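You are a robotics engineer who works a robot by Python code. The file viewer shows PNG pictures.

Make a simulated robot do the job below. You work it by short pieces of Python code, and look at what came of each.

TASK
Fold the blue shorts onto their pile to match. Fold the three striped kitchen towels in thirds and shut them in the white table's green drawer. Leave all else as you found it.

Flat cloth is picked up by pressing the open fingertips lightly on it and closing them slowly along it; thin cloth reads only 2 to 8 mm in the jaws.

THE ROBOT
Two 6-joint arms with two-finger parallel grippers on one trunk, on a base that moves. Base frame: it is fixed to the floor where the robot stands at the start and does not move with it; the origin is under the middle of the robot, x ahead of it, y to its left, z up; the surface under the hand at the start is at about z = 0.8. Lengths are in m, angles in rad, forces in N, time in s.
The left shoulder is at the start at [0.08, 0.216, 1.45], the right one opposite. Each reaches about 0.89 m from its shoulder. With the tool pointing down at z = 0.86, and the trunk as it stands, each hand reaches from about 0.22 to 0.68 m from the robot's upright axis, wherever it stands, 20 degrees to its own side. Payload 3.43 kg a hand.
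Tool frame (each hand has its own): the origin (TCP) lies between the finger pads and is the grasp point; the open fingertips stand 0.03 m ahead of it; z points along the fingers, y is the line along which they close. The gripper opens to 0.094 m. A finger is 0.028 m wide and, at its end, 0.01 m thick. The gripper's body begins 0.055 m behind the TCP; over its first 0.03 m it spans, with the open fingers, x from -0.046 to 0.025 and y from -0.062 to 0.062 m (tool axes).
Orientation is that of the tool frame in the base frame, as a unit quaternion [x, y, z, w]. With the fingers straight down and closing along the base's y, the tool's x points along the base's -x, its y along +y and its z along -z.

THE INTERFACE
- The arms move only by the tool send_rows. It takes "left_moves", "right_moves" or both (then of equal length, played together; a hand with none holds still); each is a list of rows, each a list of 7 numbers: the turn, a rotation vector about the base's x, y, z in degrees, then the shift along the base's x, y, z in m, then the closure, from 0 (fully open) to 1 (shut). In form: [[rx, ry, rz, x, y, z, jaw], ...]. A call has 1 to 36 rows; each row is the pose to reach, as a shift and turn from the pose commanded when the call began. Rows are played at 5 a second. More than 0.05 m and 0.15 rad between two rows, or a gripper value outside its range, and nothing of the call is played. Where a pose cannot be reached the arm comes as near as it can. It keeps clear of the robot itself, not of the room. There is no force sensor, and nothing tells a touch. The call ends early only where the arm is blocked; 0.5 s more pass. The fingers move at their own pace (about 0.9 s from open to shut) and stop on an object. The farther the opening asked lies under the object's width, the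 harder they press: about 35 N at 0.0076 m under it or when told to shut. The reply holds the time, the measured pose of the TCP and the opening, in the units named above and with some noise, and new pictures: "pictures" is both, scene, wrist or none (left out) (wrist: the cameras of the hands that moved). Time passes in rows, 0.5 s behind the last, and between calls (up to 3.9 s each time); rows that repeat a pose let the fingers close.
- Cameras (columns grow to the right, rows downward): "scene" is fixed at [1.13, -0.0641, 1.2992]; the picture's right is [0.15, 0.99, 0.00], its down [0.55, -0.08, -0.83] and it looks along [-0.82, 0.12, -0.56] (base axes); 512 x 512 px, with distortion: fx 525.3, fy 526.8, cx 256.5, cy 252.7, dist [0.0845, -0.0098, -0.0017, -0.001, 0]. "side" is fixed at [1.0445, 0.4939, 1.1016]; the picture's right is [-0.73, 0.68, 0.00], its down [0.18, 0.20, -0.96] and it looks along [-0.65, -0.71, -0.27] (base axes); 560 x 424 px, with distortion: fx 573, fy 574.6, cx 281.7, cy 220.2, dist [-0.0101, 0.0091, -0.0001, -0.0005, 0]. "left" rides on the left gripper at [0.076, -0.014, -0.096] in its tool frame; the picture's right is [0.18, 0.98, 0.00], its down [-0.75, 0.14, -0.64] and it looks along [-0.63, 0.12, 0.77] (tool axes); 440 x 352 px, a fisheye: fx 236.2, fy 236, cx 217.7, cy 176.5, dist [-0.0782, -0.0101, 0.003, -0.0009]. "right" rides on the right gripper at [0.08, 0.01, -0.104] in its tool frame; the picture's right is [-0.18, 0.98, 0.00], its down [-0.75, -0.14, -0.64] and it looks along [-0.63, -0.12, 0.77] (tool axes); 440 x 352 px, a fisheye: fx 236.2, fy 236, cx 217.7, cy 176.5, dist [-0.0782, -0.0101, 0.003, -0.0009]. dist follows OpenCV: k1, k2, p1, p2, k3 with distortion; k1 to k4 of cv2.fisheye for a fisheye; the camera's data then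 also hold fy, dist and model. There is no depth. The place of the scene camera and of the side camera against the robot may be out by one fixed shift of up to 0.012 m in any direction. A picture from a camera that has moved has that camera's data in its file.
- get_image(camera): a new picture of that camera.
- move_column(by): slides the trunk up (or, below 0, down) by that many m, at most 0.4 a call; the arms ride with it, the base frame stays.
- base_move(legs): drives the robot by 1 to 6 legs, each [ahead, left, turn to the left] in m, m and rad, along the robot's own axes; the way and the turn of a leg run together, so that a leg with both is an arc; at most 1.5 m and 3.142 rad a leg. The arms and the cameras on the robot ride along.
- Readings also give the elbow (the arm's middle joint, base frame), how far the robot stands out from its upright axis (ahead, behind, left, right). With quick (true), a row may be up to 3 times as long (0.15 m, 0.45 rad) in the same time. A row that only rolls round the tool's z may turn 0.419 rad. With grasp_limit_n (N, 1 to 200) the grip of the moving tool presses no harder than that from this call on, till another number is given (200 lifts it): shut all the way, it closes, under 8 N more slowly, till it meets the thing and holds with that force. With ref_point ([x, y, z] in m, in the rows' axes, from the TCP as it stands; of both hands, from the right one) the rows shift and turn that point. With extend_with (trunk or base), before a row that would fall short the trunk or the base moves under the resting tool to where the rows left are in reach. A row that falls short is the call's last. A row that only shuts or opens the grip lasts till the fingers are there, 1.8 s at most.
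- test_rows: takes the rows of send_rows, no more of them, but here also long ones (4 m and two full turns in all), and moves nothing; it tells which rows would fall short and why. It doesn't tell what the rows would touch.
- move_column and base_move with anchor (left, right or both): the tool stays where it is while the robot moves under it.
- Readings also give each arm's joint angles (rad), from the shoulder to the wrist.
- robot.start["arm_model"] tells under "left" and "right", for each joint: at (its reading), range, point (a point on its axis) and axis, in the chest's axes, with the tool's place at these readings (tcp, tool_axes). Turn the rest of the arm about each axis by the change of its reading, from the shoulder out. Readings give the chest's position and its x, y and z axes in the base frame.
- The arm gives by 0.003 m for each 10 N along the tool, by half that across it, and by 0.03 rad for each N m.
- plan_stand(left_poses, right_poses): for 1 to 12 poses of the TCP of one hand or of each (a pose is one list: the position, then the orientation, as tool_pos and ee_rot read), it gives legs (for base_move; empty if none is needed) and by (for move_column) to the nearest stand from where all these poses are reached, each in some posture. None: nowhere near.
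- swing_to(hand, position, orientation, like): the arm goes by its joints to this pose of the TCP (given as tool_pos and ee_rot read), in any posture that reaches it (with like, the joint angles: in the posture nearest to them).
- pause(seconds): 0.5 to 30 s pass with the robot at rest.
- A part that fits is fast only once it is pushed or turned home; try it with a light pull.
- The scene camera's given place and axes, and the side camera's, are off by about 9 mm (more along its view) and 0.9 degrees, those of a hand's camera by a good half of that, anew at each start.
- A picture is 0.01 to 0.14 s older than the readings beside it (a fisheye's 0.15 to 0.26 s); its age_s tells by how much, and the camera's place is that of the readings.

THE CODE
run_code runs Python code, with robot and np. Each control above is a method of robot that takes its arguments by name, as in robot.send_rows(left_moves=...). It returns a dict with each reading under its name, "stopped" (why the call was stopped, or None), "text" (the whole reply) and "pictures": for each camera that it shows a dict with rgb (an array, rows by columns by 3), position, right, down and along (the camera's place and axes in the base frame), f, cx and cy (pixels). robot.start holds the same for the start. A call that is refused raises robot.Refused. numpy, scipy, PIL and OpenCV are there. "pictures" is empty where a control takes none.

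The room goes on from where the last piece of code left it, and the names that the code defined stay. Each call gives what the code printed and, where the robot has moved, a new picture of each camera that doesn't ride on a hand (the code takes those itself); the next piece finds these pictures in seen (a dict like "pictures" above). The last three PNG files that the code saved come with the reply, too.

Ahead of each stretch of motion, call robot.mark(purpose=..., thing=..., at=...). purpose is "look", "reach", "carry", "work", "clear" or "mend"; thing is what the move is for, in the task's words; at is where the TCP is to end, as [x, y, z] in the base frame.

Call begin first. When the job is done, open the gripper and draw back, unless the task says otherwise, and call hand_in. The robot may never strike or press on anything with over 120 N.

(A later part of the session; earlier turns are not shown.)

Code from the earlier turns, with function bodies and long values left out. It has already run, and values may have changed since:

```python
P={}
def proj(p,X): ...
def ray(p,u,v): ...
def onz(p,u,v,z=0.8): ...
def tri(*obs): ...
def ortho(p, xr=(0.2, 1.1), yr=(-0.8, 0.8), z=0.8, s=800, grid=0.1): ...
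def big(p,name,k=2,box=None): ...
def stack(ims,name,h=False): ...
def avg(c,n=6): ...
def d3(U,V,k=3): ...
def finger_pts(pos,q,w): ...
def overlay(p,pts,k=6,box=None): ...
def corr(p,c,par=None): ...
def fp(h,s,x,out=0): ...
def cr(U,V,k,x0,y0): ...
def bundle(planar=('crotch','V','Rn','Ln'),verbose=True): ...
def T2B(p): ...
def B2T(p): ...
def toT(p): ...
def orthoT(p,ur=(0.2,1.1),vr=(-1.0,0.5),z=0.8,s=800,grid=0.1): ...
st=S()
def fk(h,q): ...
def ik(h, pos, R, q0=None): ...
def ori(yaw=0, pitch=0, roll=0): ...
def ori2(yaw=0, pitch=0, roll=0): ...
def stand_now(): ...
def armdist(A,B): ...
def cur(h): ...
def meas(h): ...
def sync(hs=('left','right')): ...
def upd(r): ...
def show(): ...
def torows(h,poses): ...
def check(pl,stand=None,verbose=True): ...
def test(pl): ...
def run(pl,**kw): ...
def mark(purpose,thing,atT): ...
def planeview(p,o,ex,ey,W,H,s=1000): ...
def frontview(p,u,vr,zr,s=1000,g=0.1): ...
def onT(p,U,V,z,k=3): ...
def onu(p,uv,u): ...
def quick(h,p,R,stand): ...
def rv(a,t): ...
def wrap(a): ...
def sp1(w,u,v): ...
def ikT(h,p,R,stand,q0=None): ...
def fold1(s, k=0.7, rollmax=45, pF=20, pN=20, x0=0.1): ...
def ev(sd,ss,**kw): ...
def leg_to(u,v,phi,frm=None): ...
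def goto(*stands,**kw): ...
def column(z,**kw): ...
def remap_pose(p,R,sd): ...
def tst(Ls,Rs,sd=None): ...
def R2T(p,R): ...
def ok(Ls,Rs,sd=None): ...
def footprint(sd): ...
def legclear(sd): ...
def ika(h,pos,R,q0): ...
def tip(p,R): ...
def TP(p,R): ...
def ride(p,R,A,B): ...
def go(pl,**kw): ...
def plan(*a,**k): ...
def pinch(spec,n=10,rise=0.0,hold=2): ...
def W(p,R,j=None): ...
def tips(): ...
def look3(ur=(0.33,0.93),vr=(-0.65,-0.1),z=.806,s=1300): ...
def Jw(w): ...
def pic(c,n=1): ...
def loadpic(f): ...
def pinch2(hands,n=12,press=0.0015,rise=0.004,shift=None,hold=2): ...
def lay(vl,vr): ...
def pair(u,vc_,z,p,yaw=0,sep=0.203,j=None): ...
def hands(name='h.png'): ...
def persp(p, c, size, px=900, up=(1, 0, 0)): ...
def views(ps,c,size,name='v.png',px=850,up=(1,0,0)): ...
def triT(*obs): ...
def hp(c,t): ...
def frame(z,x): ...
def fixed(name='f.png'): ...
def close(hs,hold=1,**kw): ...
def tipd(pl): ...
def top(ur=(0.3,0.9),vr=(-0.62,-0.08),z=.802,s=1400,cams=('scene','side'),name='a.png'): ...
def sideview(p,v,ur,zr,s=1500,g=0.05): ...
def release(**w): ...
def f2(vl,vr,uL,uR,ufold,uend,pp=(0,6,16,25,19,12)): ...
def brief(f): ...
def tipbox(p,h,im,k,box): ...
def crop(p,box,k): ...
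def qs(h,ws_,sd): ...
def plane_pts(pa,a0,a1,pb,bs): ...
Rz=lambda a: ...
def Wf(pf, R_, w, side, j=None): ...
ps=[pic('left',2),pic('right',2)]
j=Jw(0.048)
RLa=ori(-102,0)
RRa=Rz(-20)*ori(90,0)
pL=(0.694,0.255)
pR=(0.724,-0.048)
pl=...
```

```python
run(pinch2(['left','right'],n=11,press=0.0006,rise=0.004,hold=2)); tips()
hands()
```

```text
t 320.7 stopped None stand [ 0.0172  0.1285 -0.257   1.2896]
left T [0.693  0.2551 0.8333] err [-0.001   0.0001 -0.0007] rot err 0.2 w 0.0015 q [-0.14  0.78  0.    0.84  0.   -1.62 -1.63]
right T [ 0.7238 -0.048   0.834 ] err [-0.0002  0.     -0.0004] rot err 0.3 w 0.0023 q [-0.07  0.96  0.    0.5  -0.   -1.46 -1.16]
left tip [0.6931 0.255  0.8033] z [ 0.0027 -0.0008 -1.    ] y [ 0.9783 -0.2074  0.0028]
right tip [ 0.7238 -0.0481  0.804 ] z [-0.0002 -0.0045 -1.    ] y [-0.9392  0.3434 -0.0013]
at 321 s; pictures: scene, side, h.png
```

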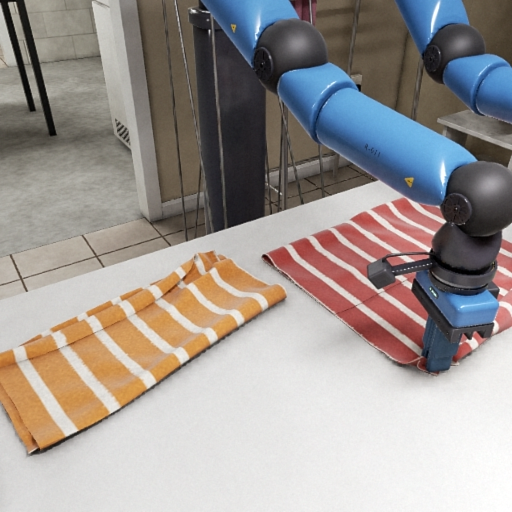

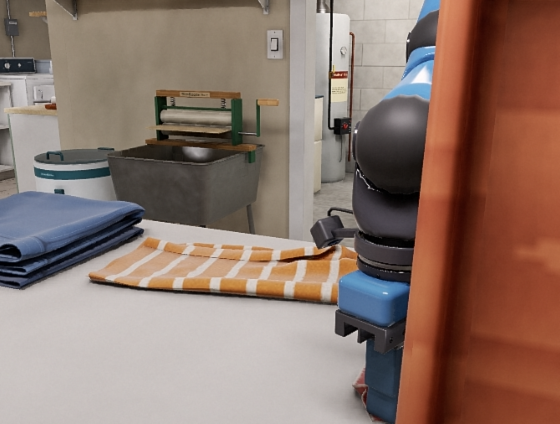

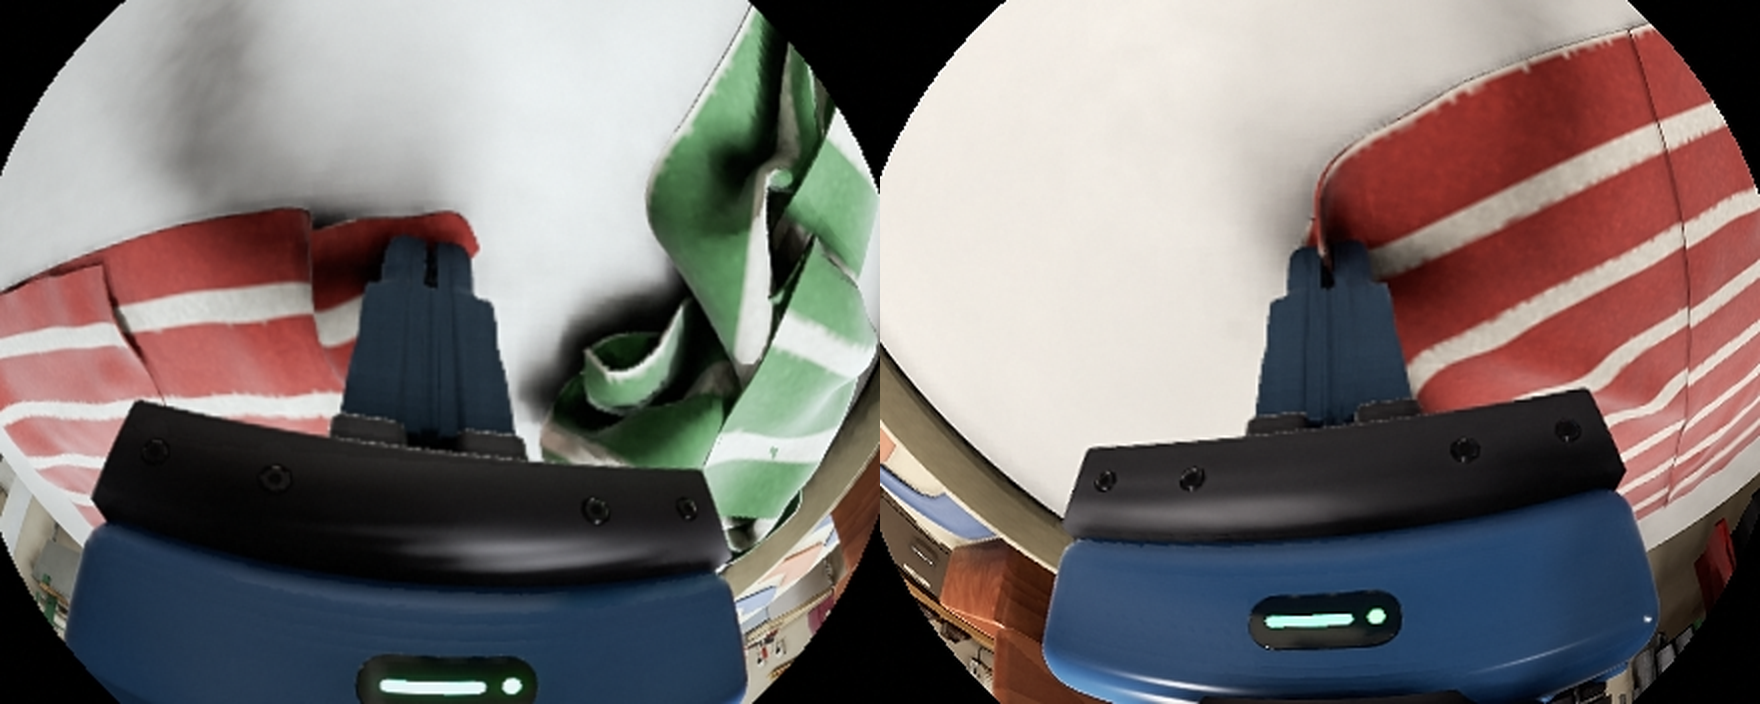

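```python
ps=[pic('scene',3),pic('left',2),pic('right',2)]
stack([orthoT(p_,(0.33,0.80),(-0.14,0.33),0.804,1250,0.05) for p_ in ps],'a.png',True)
vl,vr=0.262,-0.050
LA=[W((0.69,0.257,0.85),ori(-96,7)),W((0.645,0.26,0.905),ori(-90,20)),W((0.575,vl,0.965),ori(-90,36)),W((0.53,vl,0.925),ori(-90,38))]
RA=[W((0.695,-0.049,0.84),ori(80,7)),W((0.645,-0.05,0.885),ori(90,20)),W((0.578,vr,0.94),ori(90,34)),W((0.54,vr,0.905),ori(90,38))]
LB=[W((0.47,vl,0.868),ori(-90,48)),W((0.415,vl,0.822),ori(-90,55))]
RB=[W((0.49,vr,0.86),ori(90,48)),W((0.44,vr,0.822),ori(90,55))]
pl=plan(L=LA,R=RA,v=0.11); check(pl); test(pl); print(tipd(pl))
SD=(-0.33,0.13,0,1.29)
qs('left',LA[-1:]+LB,SD); qs('right',RA[-1:]+RB,SD)
qs('right',[W((0.262+0.014,0.053,0.691-0.014),ori(90,45)),W((0.012+0.014,0.053,0.677),ori(90,45))],SD)
for pt in (55,60):
    R_=ori(-90,pt); print(pt,[ (np.array([0,0,0.822])+R_.apply([0,y,z]))[2].round(3) for y,z in ((-0.062,-0.085),(-0.015,0))])
```

```text
rows 16 ik err [0. 0.] at [0 0] arm dist 0.304 at 0 elbow z 0.927 dq 0.23 
  end q {'left': array([-0.27, -0.  ,  0.  ,  2.3 , -0.17, -1.65, -1.36]), 'right': array([-0.13, -0.03,  0.  ,  2.25, -0.08, -1.56, -1.47])}
every row is in reach
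[0.305 0.305 0.306 0.307 0.308 0.309 0.31  0.311 0.312 0.312 0.313 0.313 0.313 0.313 0.313 0.313]
left [0.53  0.262 0.925] [-0.13  0.98  0.    0.68 -0.1  -1.   -1.42] 0.0 elbow [0.07 0.3  1.12]
left [0.47  0.262 0.868] [-0.15  0.59  0.    1.14 -0.14 -0.91 -1.38] 0.0 elbow [-0.02  0.31  1.01]
left [0.415 0.262 0.822] [-0.18  0.35  0.    1.31 -0.22 -0.73 -1.31] 0.0 elbow [-0.09  0.32  0.96]
right [ 0.54  -0.05   0.905] [-0.06  1.03  0.    0.51 -0.04 -0.88 -1.5 ] 0.0 elbow [ 0.08 -0.07  1.14]
right [ 0.49 -0.05  0.86] [-0.06  0.64  0.    1.03 -0.06 -0.83 -1.49] 0.0 elbow [-0.   -0.07  1.02]
right [ 0.44  -0.05   0.822] [-0.07  0.41  0.    1.22 -0.09 -0.68 -1.46] 0.0 elbow [-0.07 -0.07  0.97]
right [0.276 0.053 0.677] [-0.37  0.12  0.    1.28 -0.41 -0.69 -0.98] 0.0 elbow [-0.18 -0.06  0.93]
right [0.026 0.053 0.677] [-0.9  -0.45  0.    1.8  -0.75 -0.95 -0.35] 0.0 elbow [-0.33 -0.18  0.95]
55 [np.float64(0.82), np.float64(0.81)]
60 [np.float64(0.811), np.float64(0.809)]
at 321 s; pictures: scene, side, a.png
```

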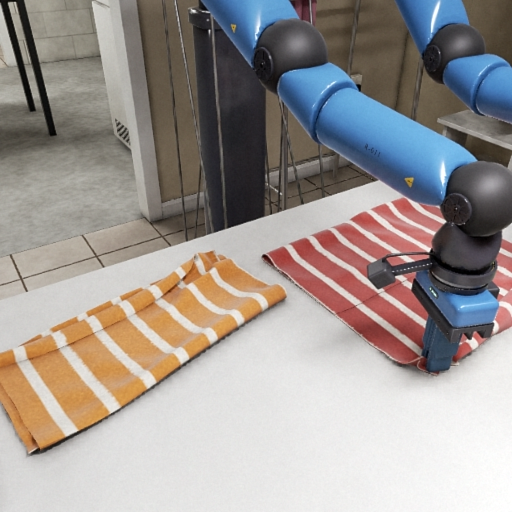

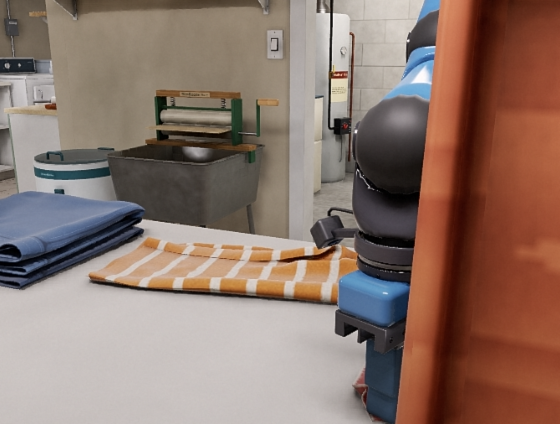

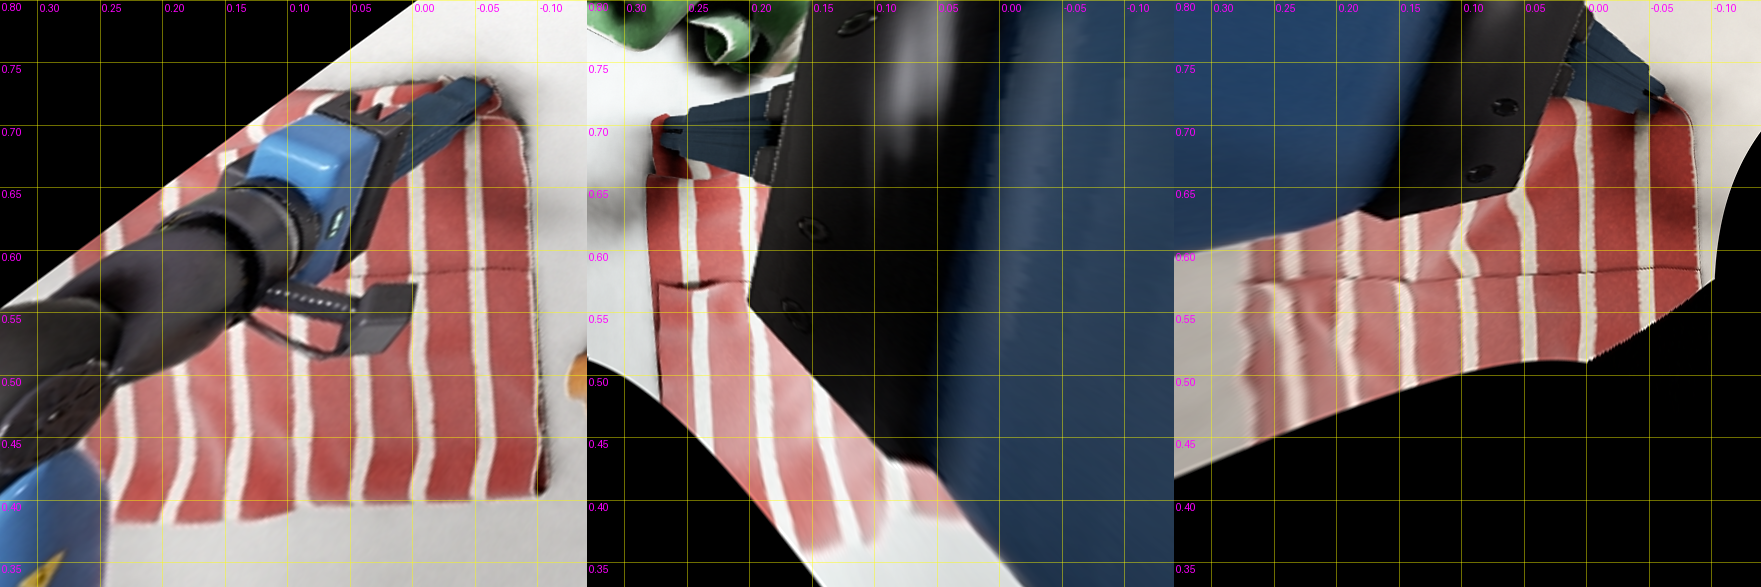

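```python
LA=[W((0.682,0.256,0.855),ori(-96,8)),W((0.635,0.255,0.91),ori(-90,20)),W((0.58,0.254,0.960),ori(-90,33)),W((0.50,0.252,0.892),ori(-90,36)),W((0.426,0.250,0.820),ori(-90,36))]
RA=[W((0.69,-0.050,0.842),ori(80,8)),W((0.643,-0.054,0.888),ori(90,20)),W((0.592,-0.057,0.933),ori(90,33)),W((0.528,-0.060,0.878),ori(90,38)),W((0.464,-0.062,0.820),ori(90,40))]
pl=plan(L=LA,R=RA,v=0.11); check(pl); print(tipd(pl))
mark('work','red kitchen towel',LA[-1][0])
if go(pl) is not False:
    tips(); hands()
    ps=[pic('scene',3),P['left'],P['right']]
    stack([orthoT(p_,(0.30,0.70),(-0.14,0.33),0.808,1250,0.05) for p_ in ps],'a.png',True); big(ps[0],'b.png',4,(230,120,512,380))
```

```text
rows 22 ik err [0. 0.] at [0 0] arm dist 0.304 at 0 elbow z 0.925 dq 0.23 
  end q {'left': array([-0.45, -0.38,  0.  ,  2.29, -0.27, -1.34, -1.13]), 'right': array([-0.12, -0.37,  0.  ,  2.25, -0.08, -1.19, -1.45])}
[0.305 0.305 0.306 0.307 0.308 0.309 0.309 0.31  0.311 0.312 0.312 0.313 0.313 0.313 0.313 0.313 0.314 0.314 0.314 0.314 0.314 0.314]
every row is in reach
t 325.6 stopped None stand [ 0.0172  0.1285 -0.3716  1.2896]
left T [0.4074 0.2504 0.8439] err [-0.0009  0.0004 -0.0004] rot err 0.2 w 0.0015 q [-0.46 -0.38  0.    2.29 -0.28 -1.34 -1.12]
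right T [ 0.4437 -0.0617  0.8428] err [-0.001   0.0003 -0.0002] rot err 0.3 w 0.0023 q [-0.12 -0.37  0.    2.25 -0.08 -1.18 -1.46]
left tip [0.4251 0.2504 0.8196] z [ 0.5876  0.002  -0.8092] y [0.8092 0.002  0.5876]
right tip [ 0.463  -0.0616  0.8199] z [ 0.6442  0.002  -0.7649] y [-0.7649  0.0039 -0.6442]
at 326 s; pictures: scene, side, h.png, a.png, b.png
```

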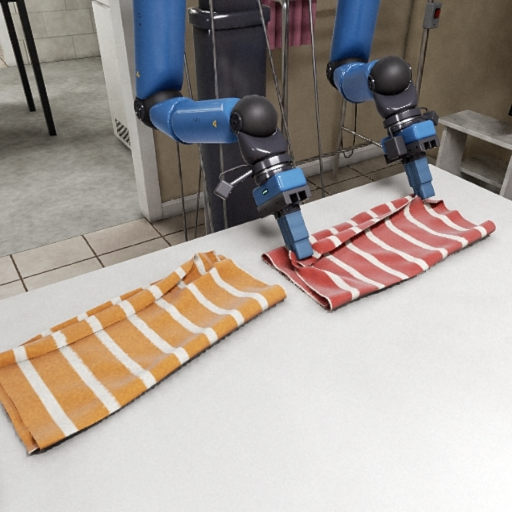

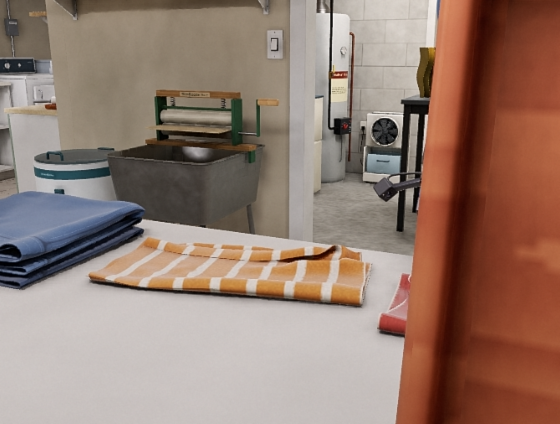

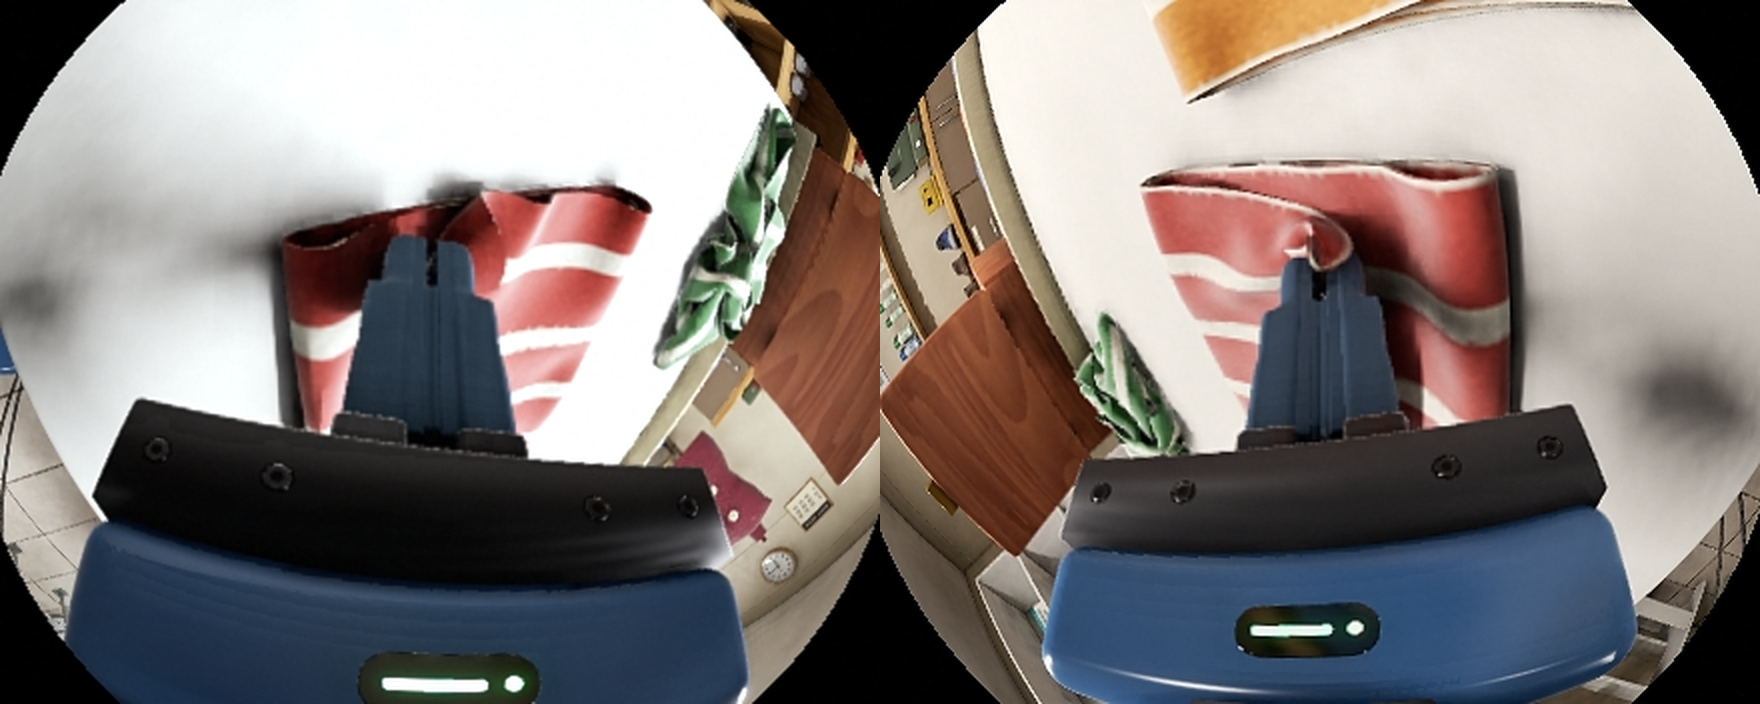

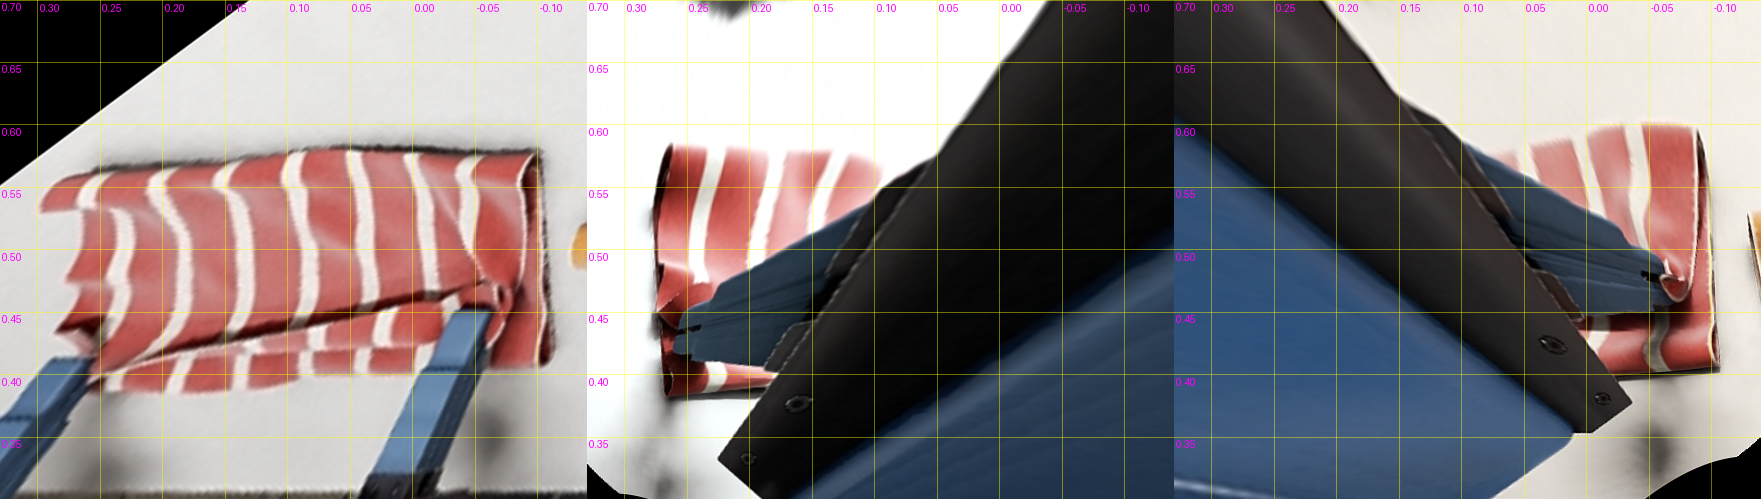

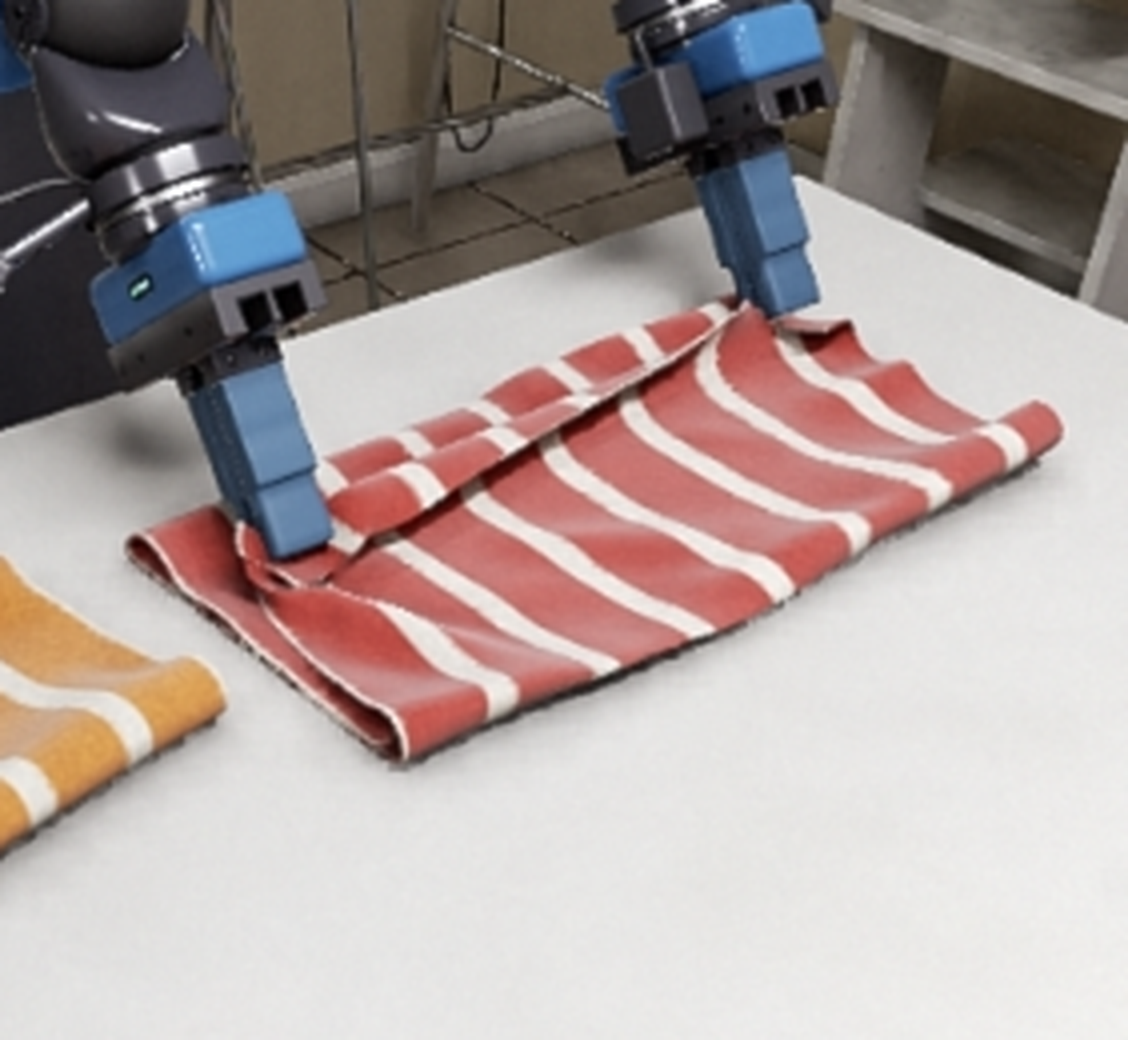

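```python
mark('clear','red kitchen towel',(0.42,0.25,0.90))
j=Jw(0.020)
pl={'left':[W((0.420,0.250,0.821),ori(-90,35),1.0),W((0.416,0.250,0.824),ori(-90,33),j),W((0.414,0.250,0.825),ori(-90,32),j),W((0.414,0.250,0.825),ori(-90,31),j)],
    'right':[W((0.460,-0.062,0.821),ori(90,40),1.0),W((0.456,-0.062,0.824),ori(90,39),j),W((0.452,-0.062,0.825),ori(90,38),j),W((0.448,-0.062,0.825),ori(90,36),j)]}
for (ul,ur_,z_,pl_,pr_) in [(0.408,0.436,0.828,28,34),(0.404,0.426,0.838,25,30),(0.408,0.424,0.853,24,28),(0.416,0.43,0.866,24,27),(0.422,0.436,0.872,24,27)]:
    pl['left'].append(W((ul,0.25,z_),ori(-90,pl_),j)); pl['right'].append(W((ur_,-0.062,z_),ori(90,pr_),j))
check(pl)
if go(pl) is not False:
    ps=[pic('scene',3),pic('left',2),pic('right',2)]
    stack([orthoT(p_,(0.30,0.70),(-0.14,0.33),0.808,1250,0.05) for p_ in ps],'a.png',True); big(ps[0],'b.png',4,(230,120,512,380))
    REDF=ps
```

```text
rows 9 ik err [0. 0.] at [0 0] arm dist 0.312 at 4 elbow z 0.927 dq 0.14 
  end q {'left': array([-0.38, -0.18,  0.  ,  2.4 , -0.16, -1.82, -1.25]), 'right': array([-0.12, -0.23,  0.  ,  2.41, -0.05, -1.72, -1.48])}
every row is in reach
t 328.2 stopped None stand [ 0.0172  0.1285 -0.3716  1.2896]
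left T [0.4089 0.2501 0.8994] err [-0.0009  0.0001 -0.    ] rot err 0.3 w 0.0198 q [-0.39 -0.18  0.    2.4  -0.16 -1.82 -1.25]
right T [ 0.4218 -0.0614  0.8984] err [-0.0005  0.0006 -0.0003] rot err 0.2 w 0.0205 q [-0.11 -0.23  0.    2.42 -0.05 -1.71 -1.48]
at 328 s; pictures: scene, side, a.png, b.png
```

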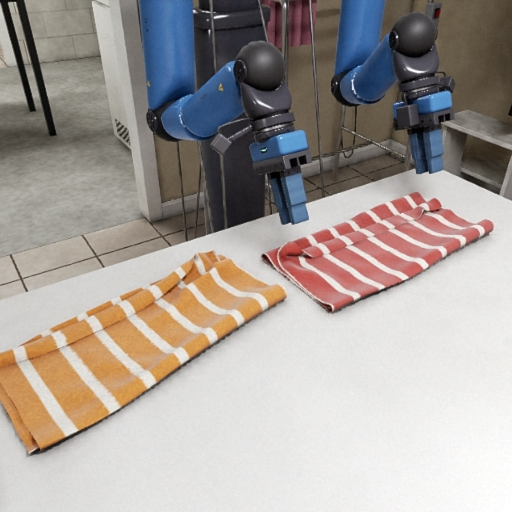

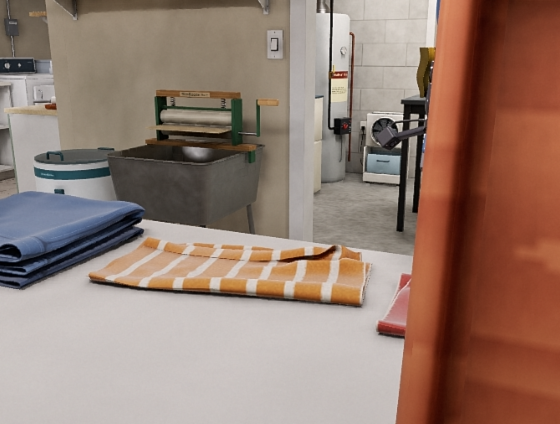

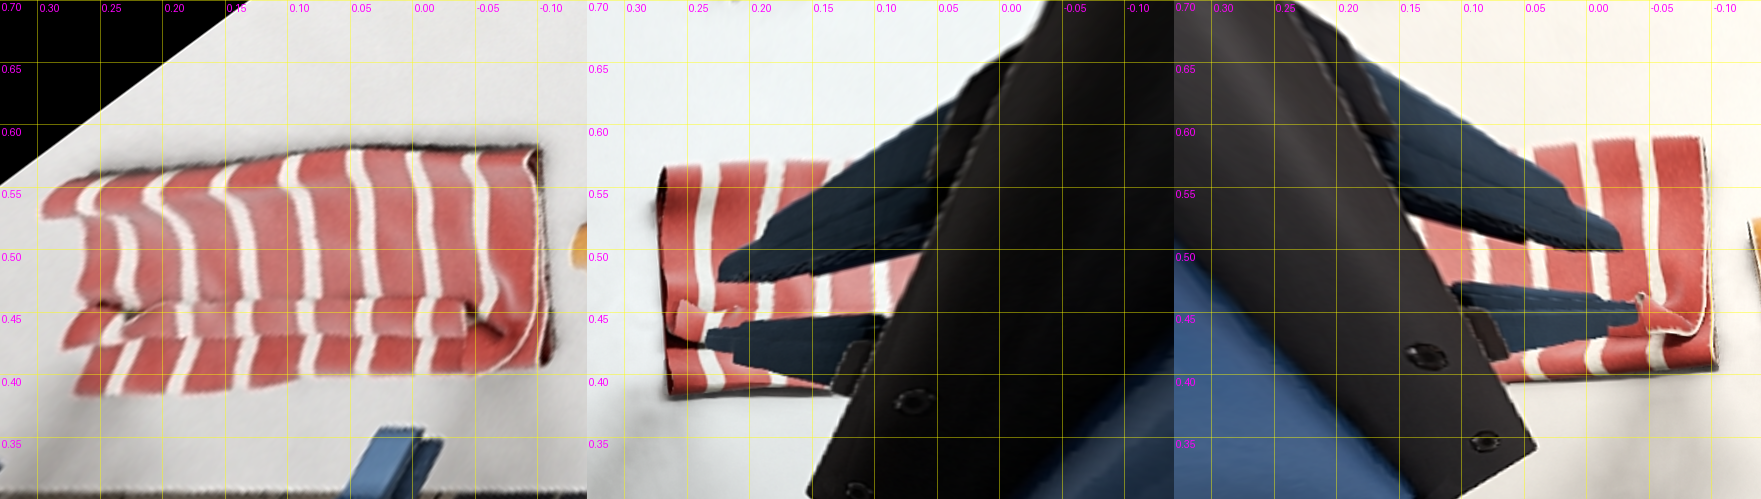

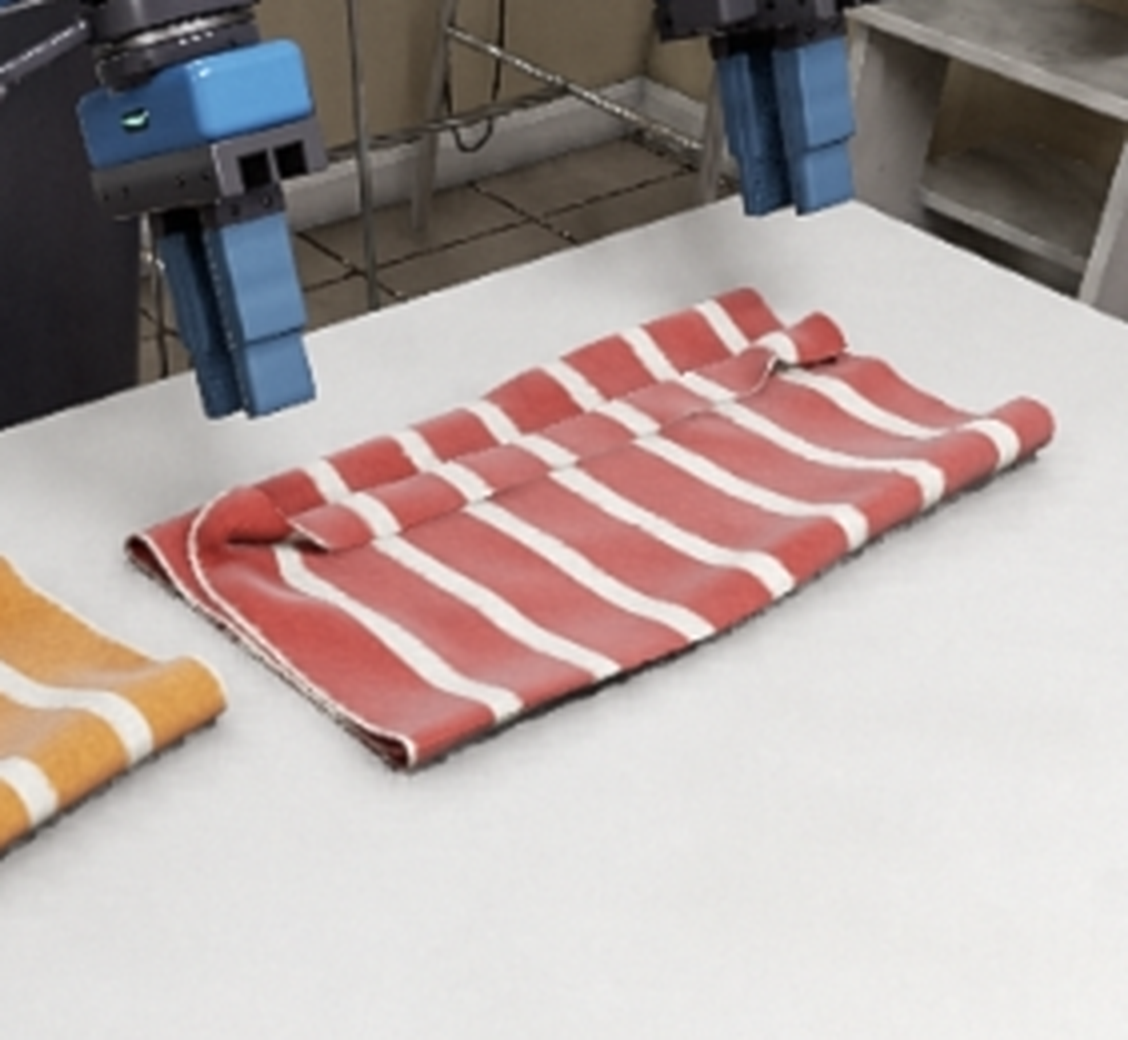

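```python
HB=np.array([0.262,0.053,0.691]); RH=ori(90,45); zH=RH.apply([0,0,1])
mark('reach','green drawer',HB-0.016*zH)
goto((-0.335,0.135,0.0))
Rh=[W((0.16,0.02,0.81),ori(90,38),Jw(0.026)),W(HB-0.035*zH,RH,Jw(0.026))]
pl=plan(R=Rh,v=0.16); check(pl)
if go(pl) is not False:
    tips(); ps=[pic('right',4),pic('left',4)]; hands()
    VH=views(ps,HB,0.16,'v.png',px=800,up=(0,0,1))
    for v_,col in zip(VH,'ab'):
        print(proj(toT(v_),np.array([[0.262,0.02,0.691],[0.262,0.085,0.691],[0.294,0.0035,0.691],[0.294,0.1035,0.691]])).round())
```

```text
[[-0.352203526459847, 0.005354716855491533, 0.006485412364579168]] None
t 330.3 stopped None stand [-0.3335  0.1374  0.0295  1.2896]
left T [0.0509 0.2591 0.9003] err [0. 0. 0.] rot err 0.0 w 0.0198 q [-0.39 -0.18  0.    2.4  -0.16 -1.82 -1.24]
right T [ 0.0662 -0.0526  0.8994] err [0. 0. 0.] rot err 0.0 w 0.0205 q [-0.11 -0.23  0.    2.42 -0.05 -1.71 -1.48]
rows 11 ik err [0. 0.] at [0 0] arm dist 0.208 at 10 elbow z 0.926 dq 0.12 
  end q {'left': array([-0.4 , -0.2 ,  0.  ,  2.41, -0.17, -1.82, -1.23]), 'right': array([-0.38, -0.01,  0.  ,  1.55, -0.37, -0.83, -1.04])}
every row is in reach
t 333.0 stopped None stand [-0.3335  0.1374  0.0295  1.2896]
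left T [0.0533 0.2594 0.8989] err [ 0.0024  0.0003 -0.0014] rot err 0.2 w 0.0198 q [-0.39 -0.18  0.    2.4  -0.16 -1.82 -1.25]
right T [0.218  0.0532 0.7361] err [ 0.002   0.0002 -0.0009] rot err 0.5 w 0.0262 q [-0.38  0.01  0.    1.54 -0.35 -0.84 -1.05]
left tip [0.0654 0.2594 0.8715] z [ 0.4038  0.0012 -0.9148] y [0.9148 0.0072 0.4038]
right tip [0.2391 0.0533 0.7147] z [ 0.7013  0.0008 -0.7128] y [-0.7128 -0.0014 -0.7013]
[[550. 457.]
 [273. 351.]
 [693. 398.]
 [295. 267.]]
[[507. 329.]
 [287. 474.]
 [444. 239.]
 [103. 448.]]
at 333 s; pictures: scene, side, h.png, v.png
```

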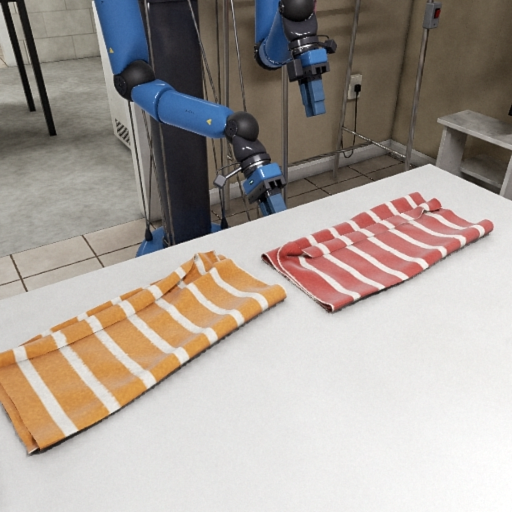

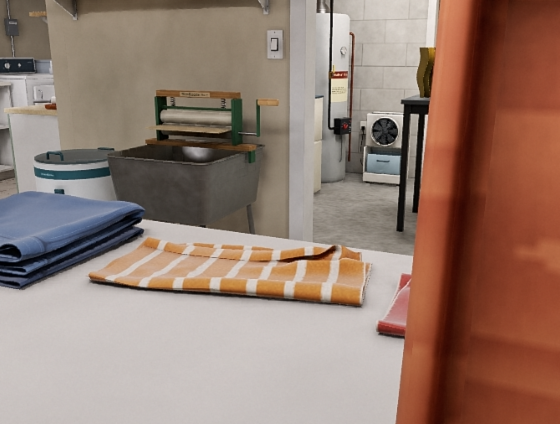

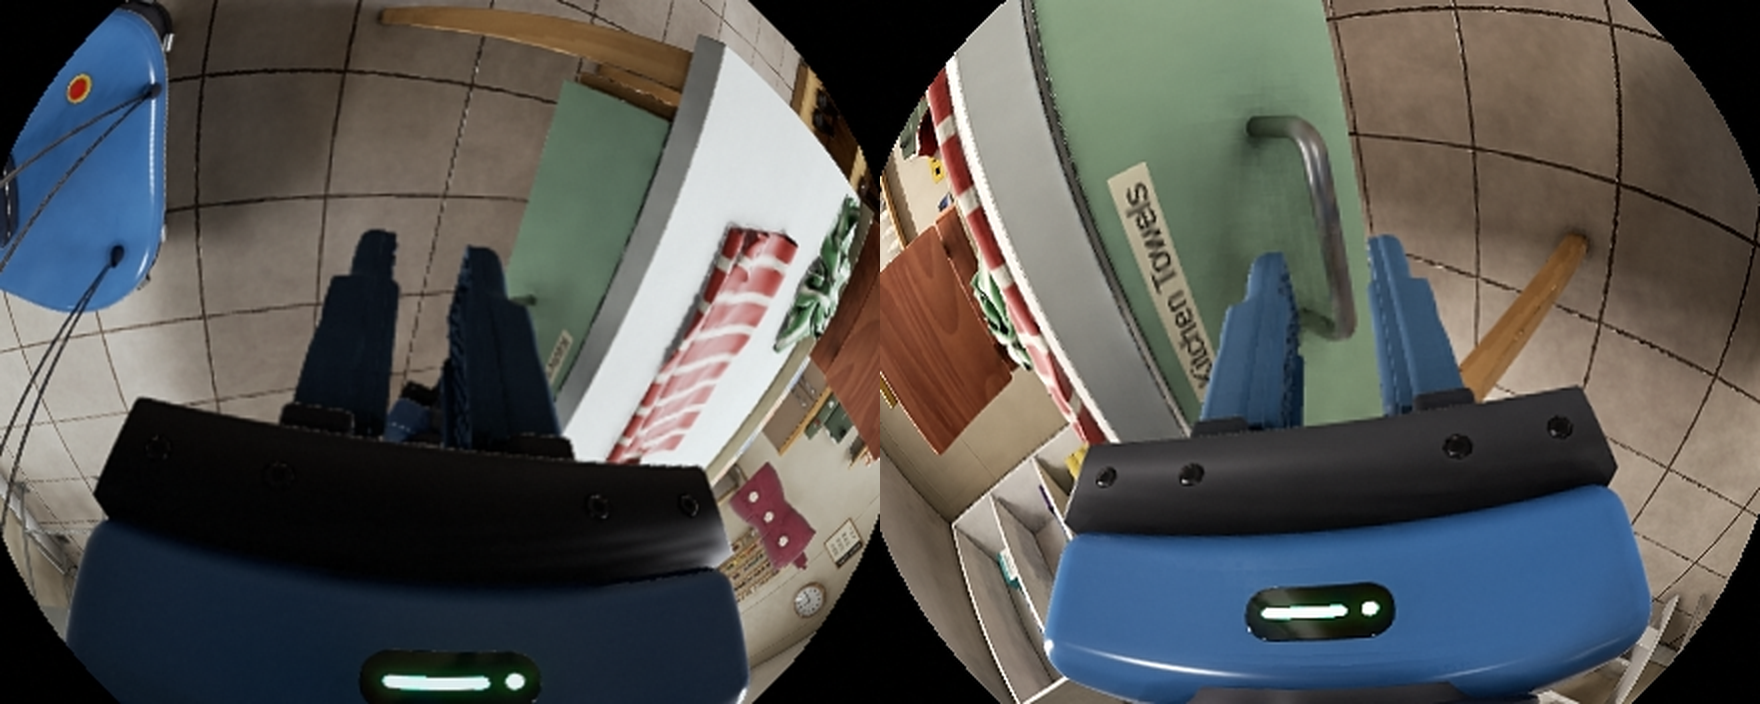

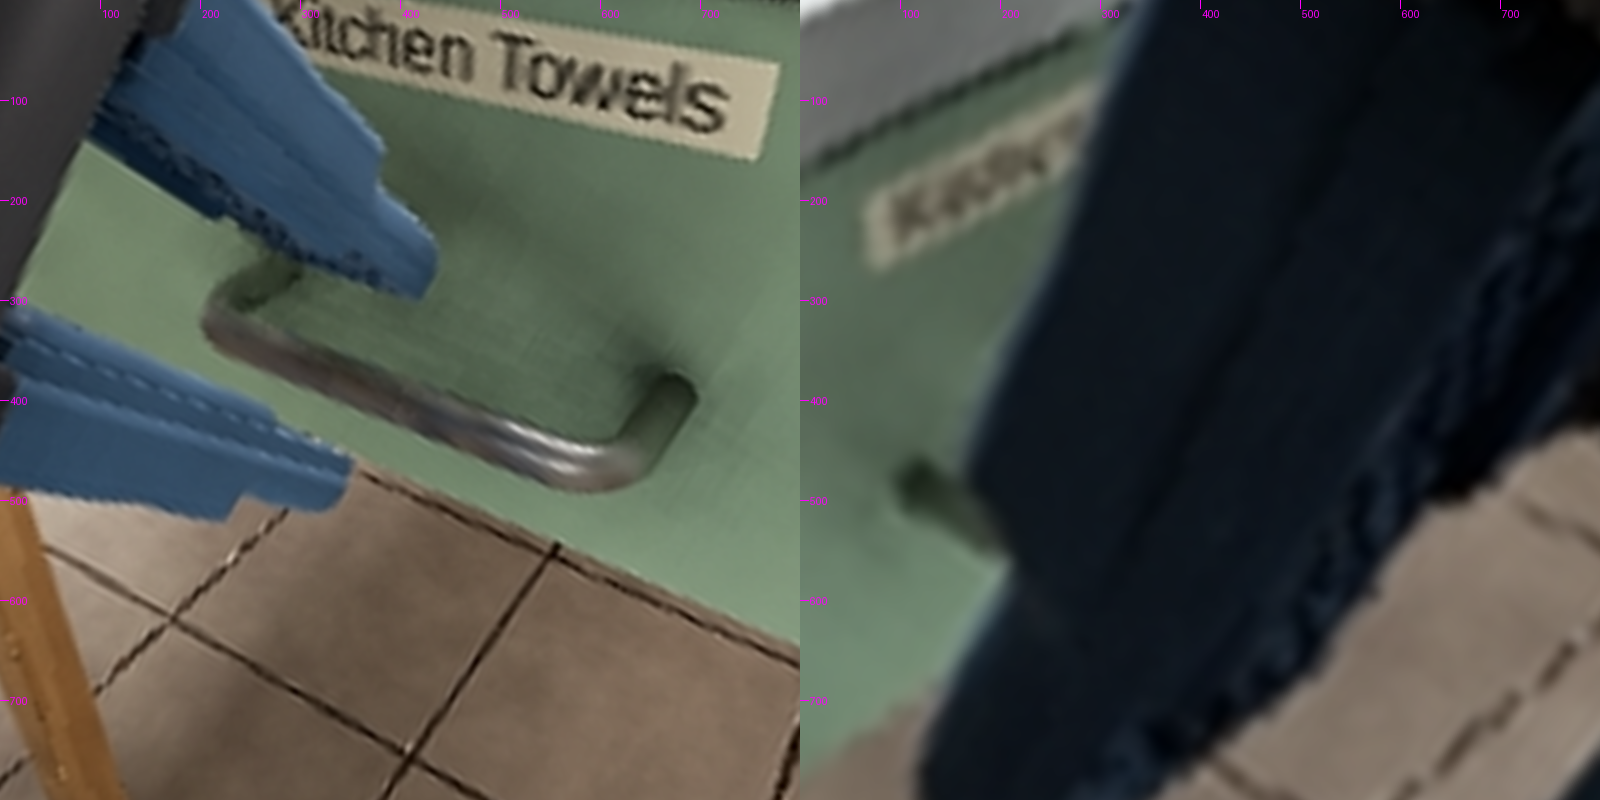

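```python
G_=HB+0.013*zH+[-0.001,0,0.0005]
go(plan(R=[W(G_,RH,Jw(0.024))],v=0.07)); close(['right'])
print(st.r['right_width'])
if 0.004<st.r['right_width']<0.016:
    mark('work','green drawer',G_-0.03*zH+[-0.25,0,0])
    go(plan(R=[W(G_+[-0.015,0,0],RH)],v=0.04))
    e=meas('right')[0]-cur('right')[0]; print(e)
    if np.linalg.norm(e)<0.006:
        go(plan(R=[W(G_+[-0.17,0,0],RH)],v=0.10))
    hands()
```

```text
every row is in reach
t 335.3 stopped None stand [-0.3335  0.1374  0.0295  1.2896]
left T [0.0533 0.2594 0.8989] err [ 0.0024  0.0003 -0.0014] rot err 0.2 w 0.0198 q [-0.39 -0.18  0.    2.4  -0.16 -1.82 -1.25]
right T [0.2515 0.0528 0.7028] err [ 0.0026 -0.0002 -0.0007] rot err 0.5 w 0.0236 q [-0.34  0.12  0.    1.3  -0.37 -0.71 -1.03]
t 335.9 stopped None stand [-0.3335  0.1374  0.0295  1.2896]
left T [0.0532 0.2594 0.899 ] err [ 0.0023  0.0003 -0.0013] rot err 0.2 w 0.0198 q [-0.39 -0.18  0.    2.4  -0.16 -1.82 -1.25]
right T [0.2515 0.0528 0.7028] err [ 0.0026 -0.0002 -0.0007] rot err 0.7 w 0.0099 q [-0.34  0.12  0.    1.3  -0.37 -0.71 -1.04]
0.0099
every row is in reach
t 337.3 stopped None stand [-0.3335  0.1374  0.0295  1.2896]
left T [0.0537 0.2592 0.8988] err [ 0.0028  0.0001 -0.0015] rot err 0.2 w 0.0198 q [-0.39 -0.18  0.    2.4  -0.16 -1.82 -1.25]
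right T [0.2381 0.0528 0.7027] err [ 0.0041 -0.0002 -0.0008] rot err 0.5 w 0.0099 q [-0.36  0.08  0.    1.34 -0.39 -0.72 -1.02]
[ 0.0041 -0.0002 -0.0008]
every row is in reach
t 339.8 stopped None stand [-0.3335  0.1375  0.0295  1.2896]
left T [0.0535 0.2594 0.8988] err [ 0.0026  0.0003 -0.0015] rot err 0.2 w 0.0198 q [-0.39 -0.18  0.    2.4  -0.16 -1.82 -1.25]
right T [0.0826 0.0523 0.7027] err [ 0.0036 -0.0007 -0.0008] rot err 0.7 w 0.0099 q [-0.59 -0.3   0.    1.72 -0.57 -0.82 -0.72]
at 340 s; pictures: scene, side, h.png
```

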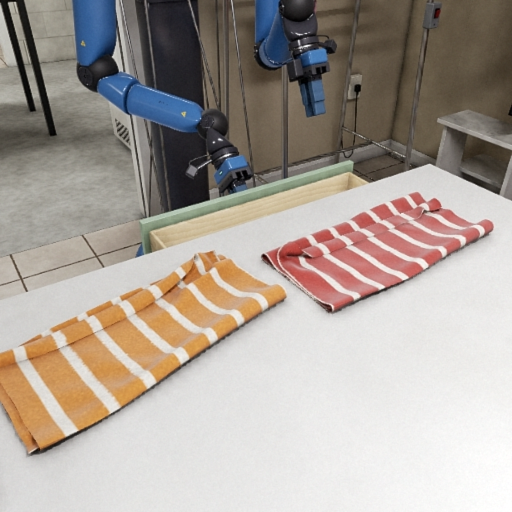

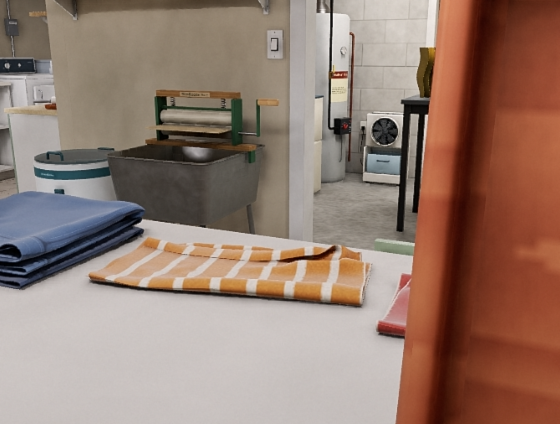

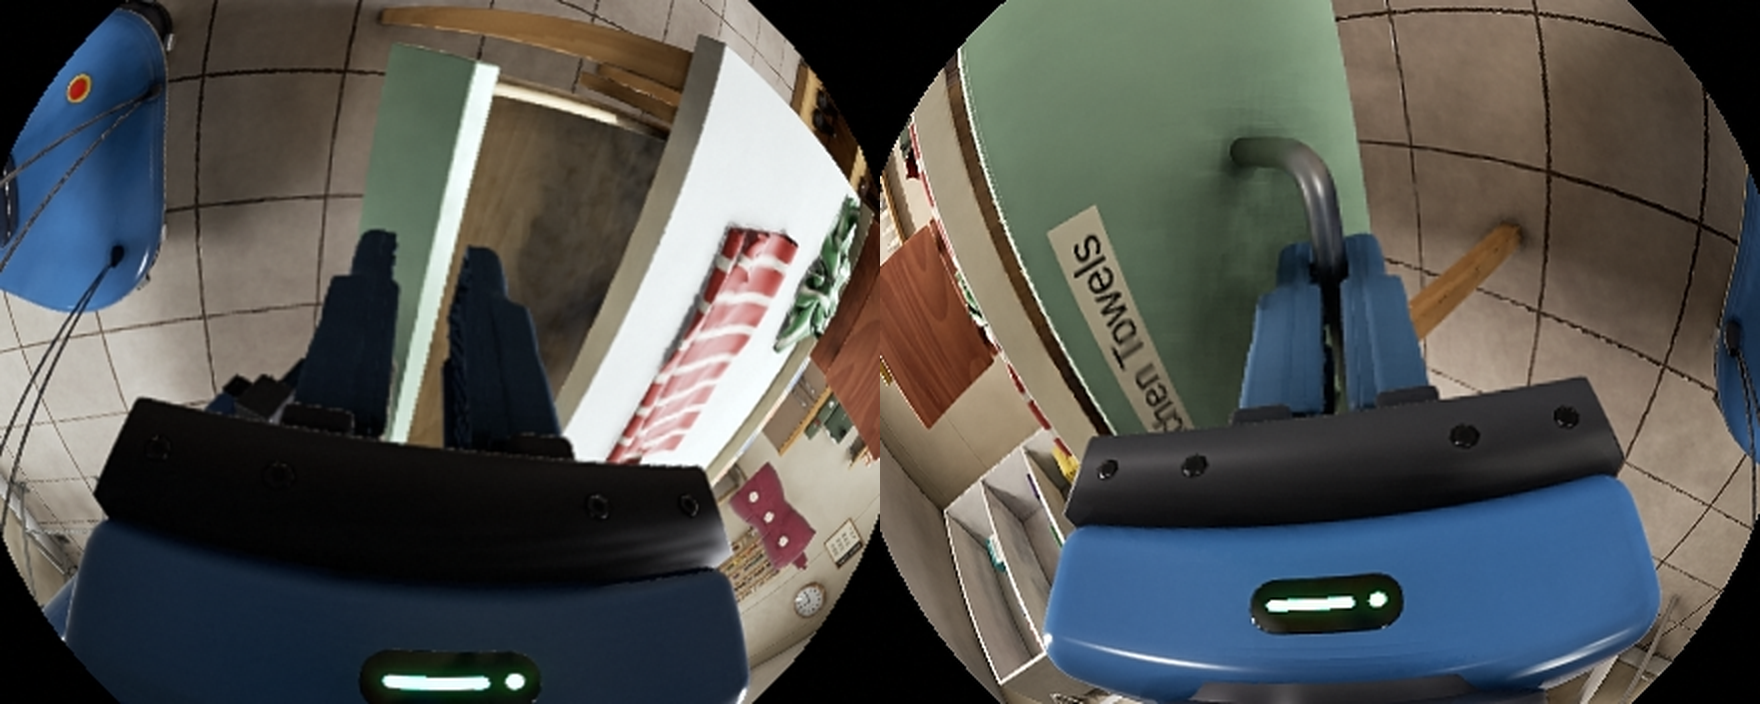

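```python
ps=[pic('scene',5),pic('left',5)]
VD=views(ps,(0.17,0.29,0.73),0.24,'v.png',px=850,up=(0,0,1))
VE=views(ps[:1],(0.16,-0.18,0.74),0.2,'v2.png',px=700,up=(0,0,1))
stack([orthoT(ps[1],(0.0,0.40),(-0.1,0.40),z_,1500,0.05) for z_ in (0.75,0.655)],'a.png',True)
```

```text
at 340 s; pictures: v.png, v2.png, a.png
```

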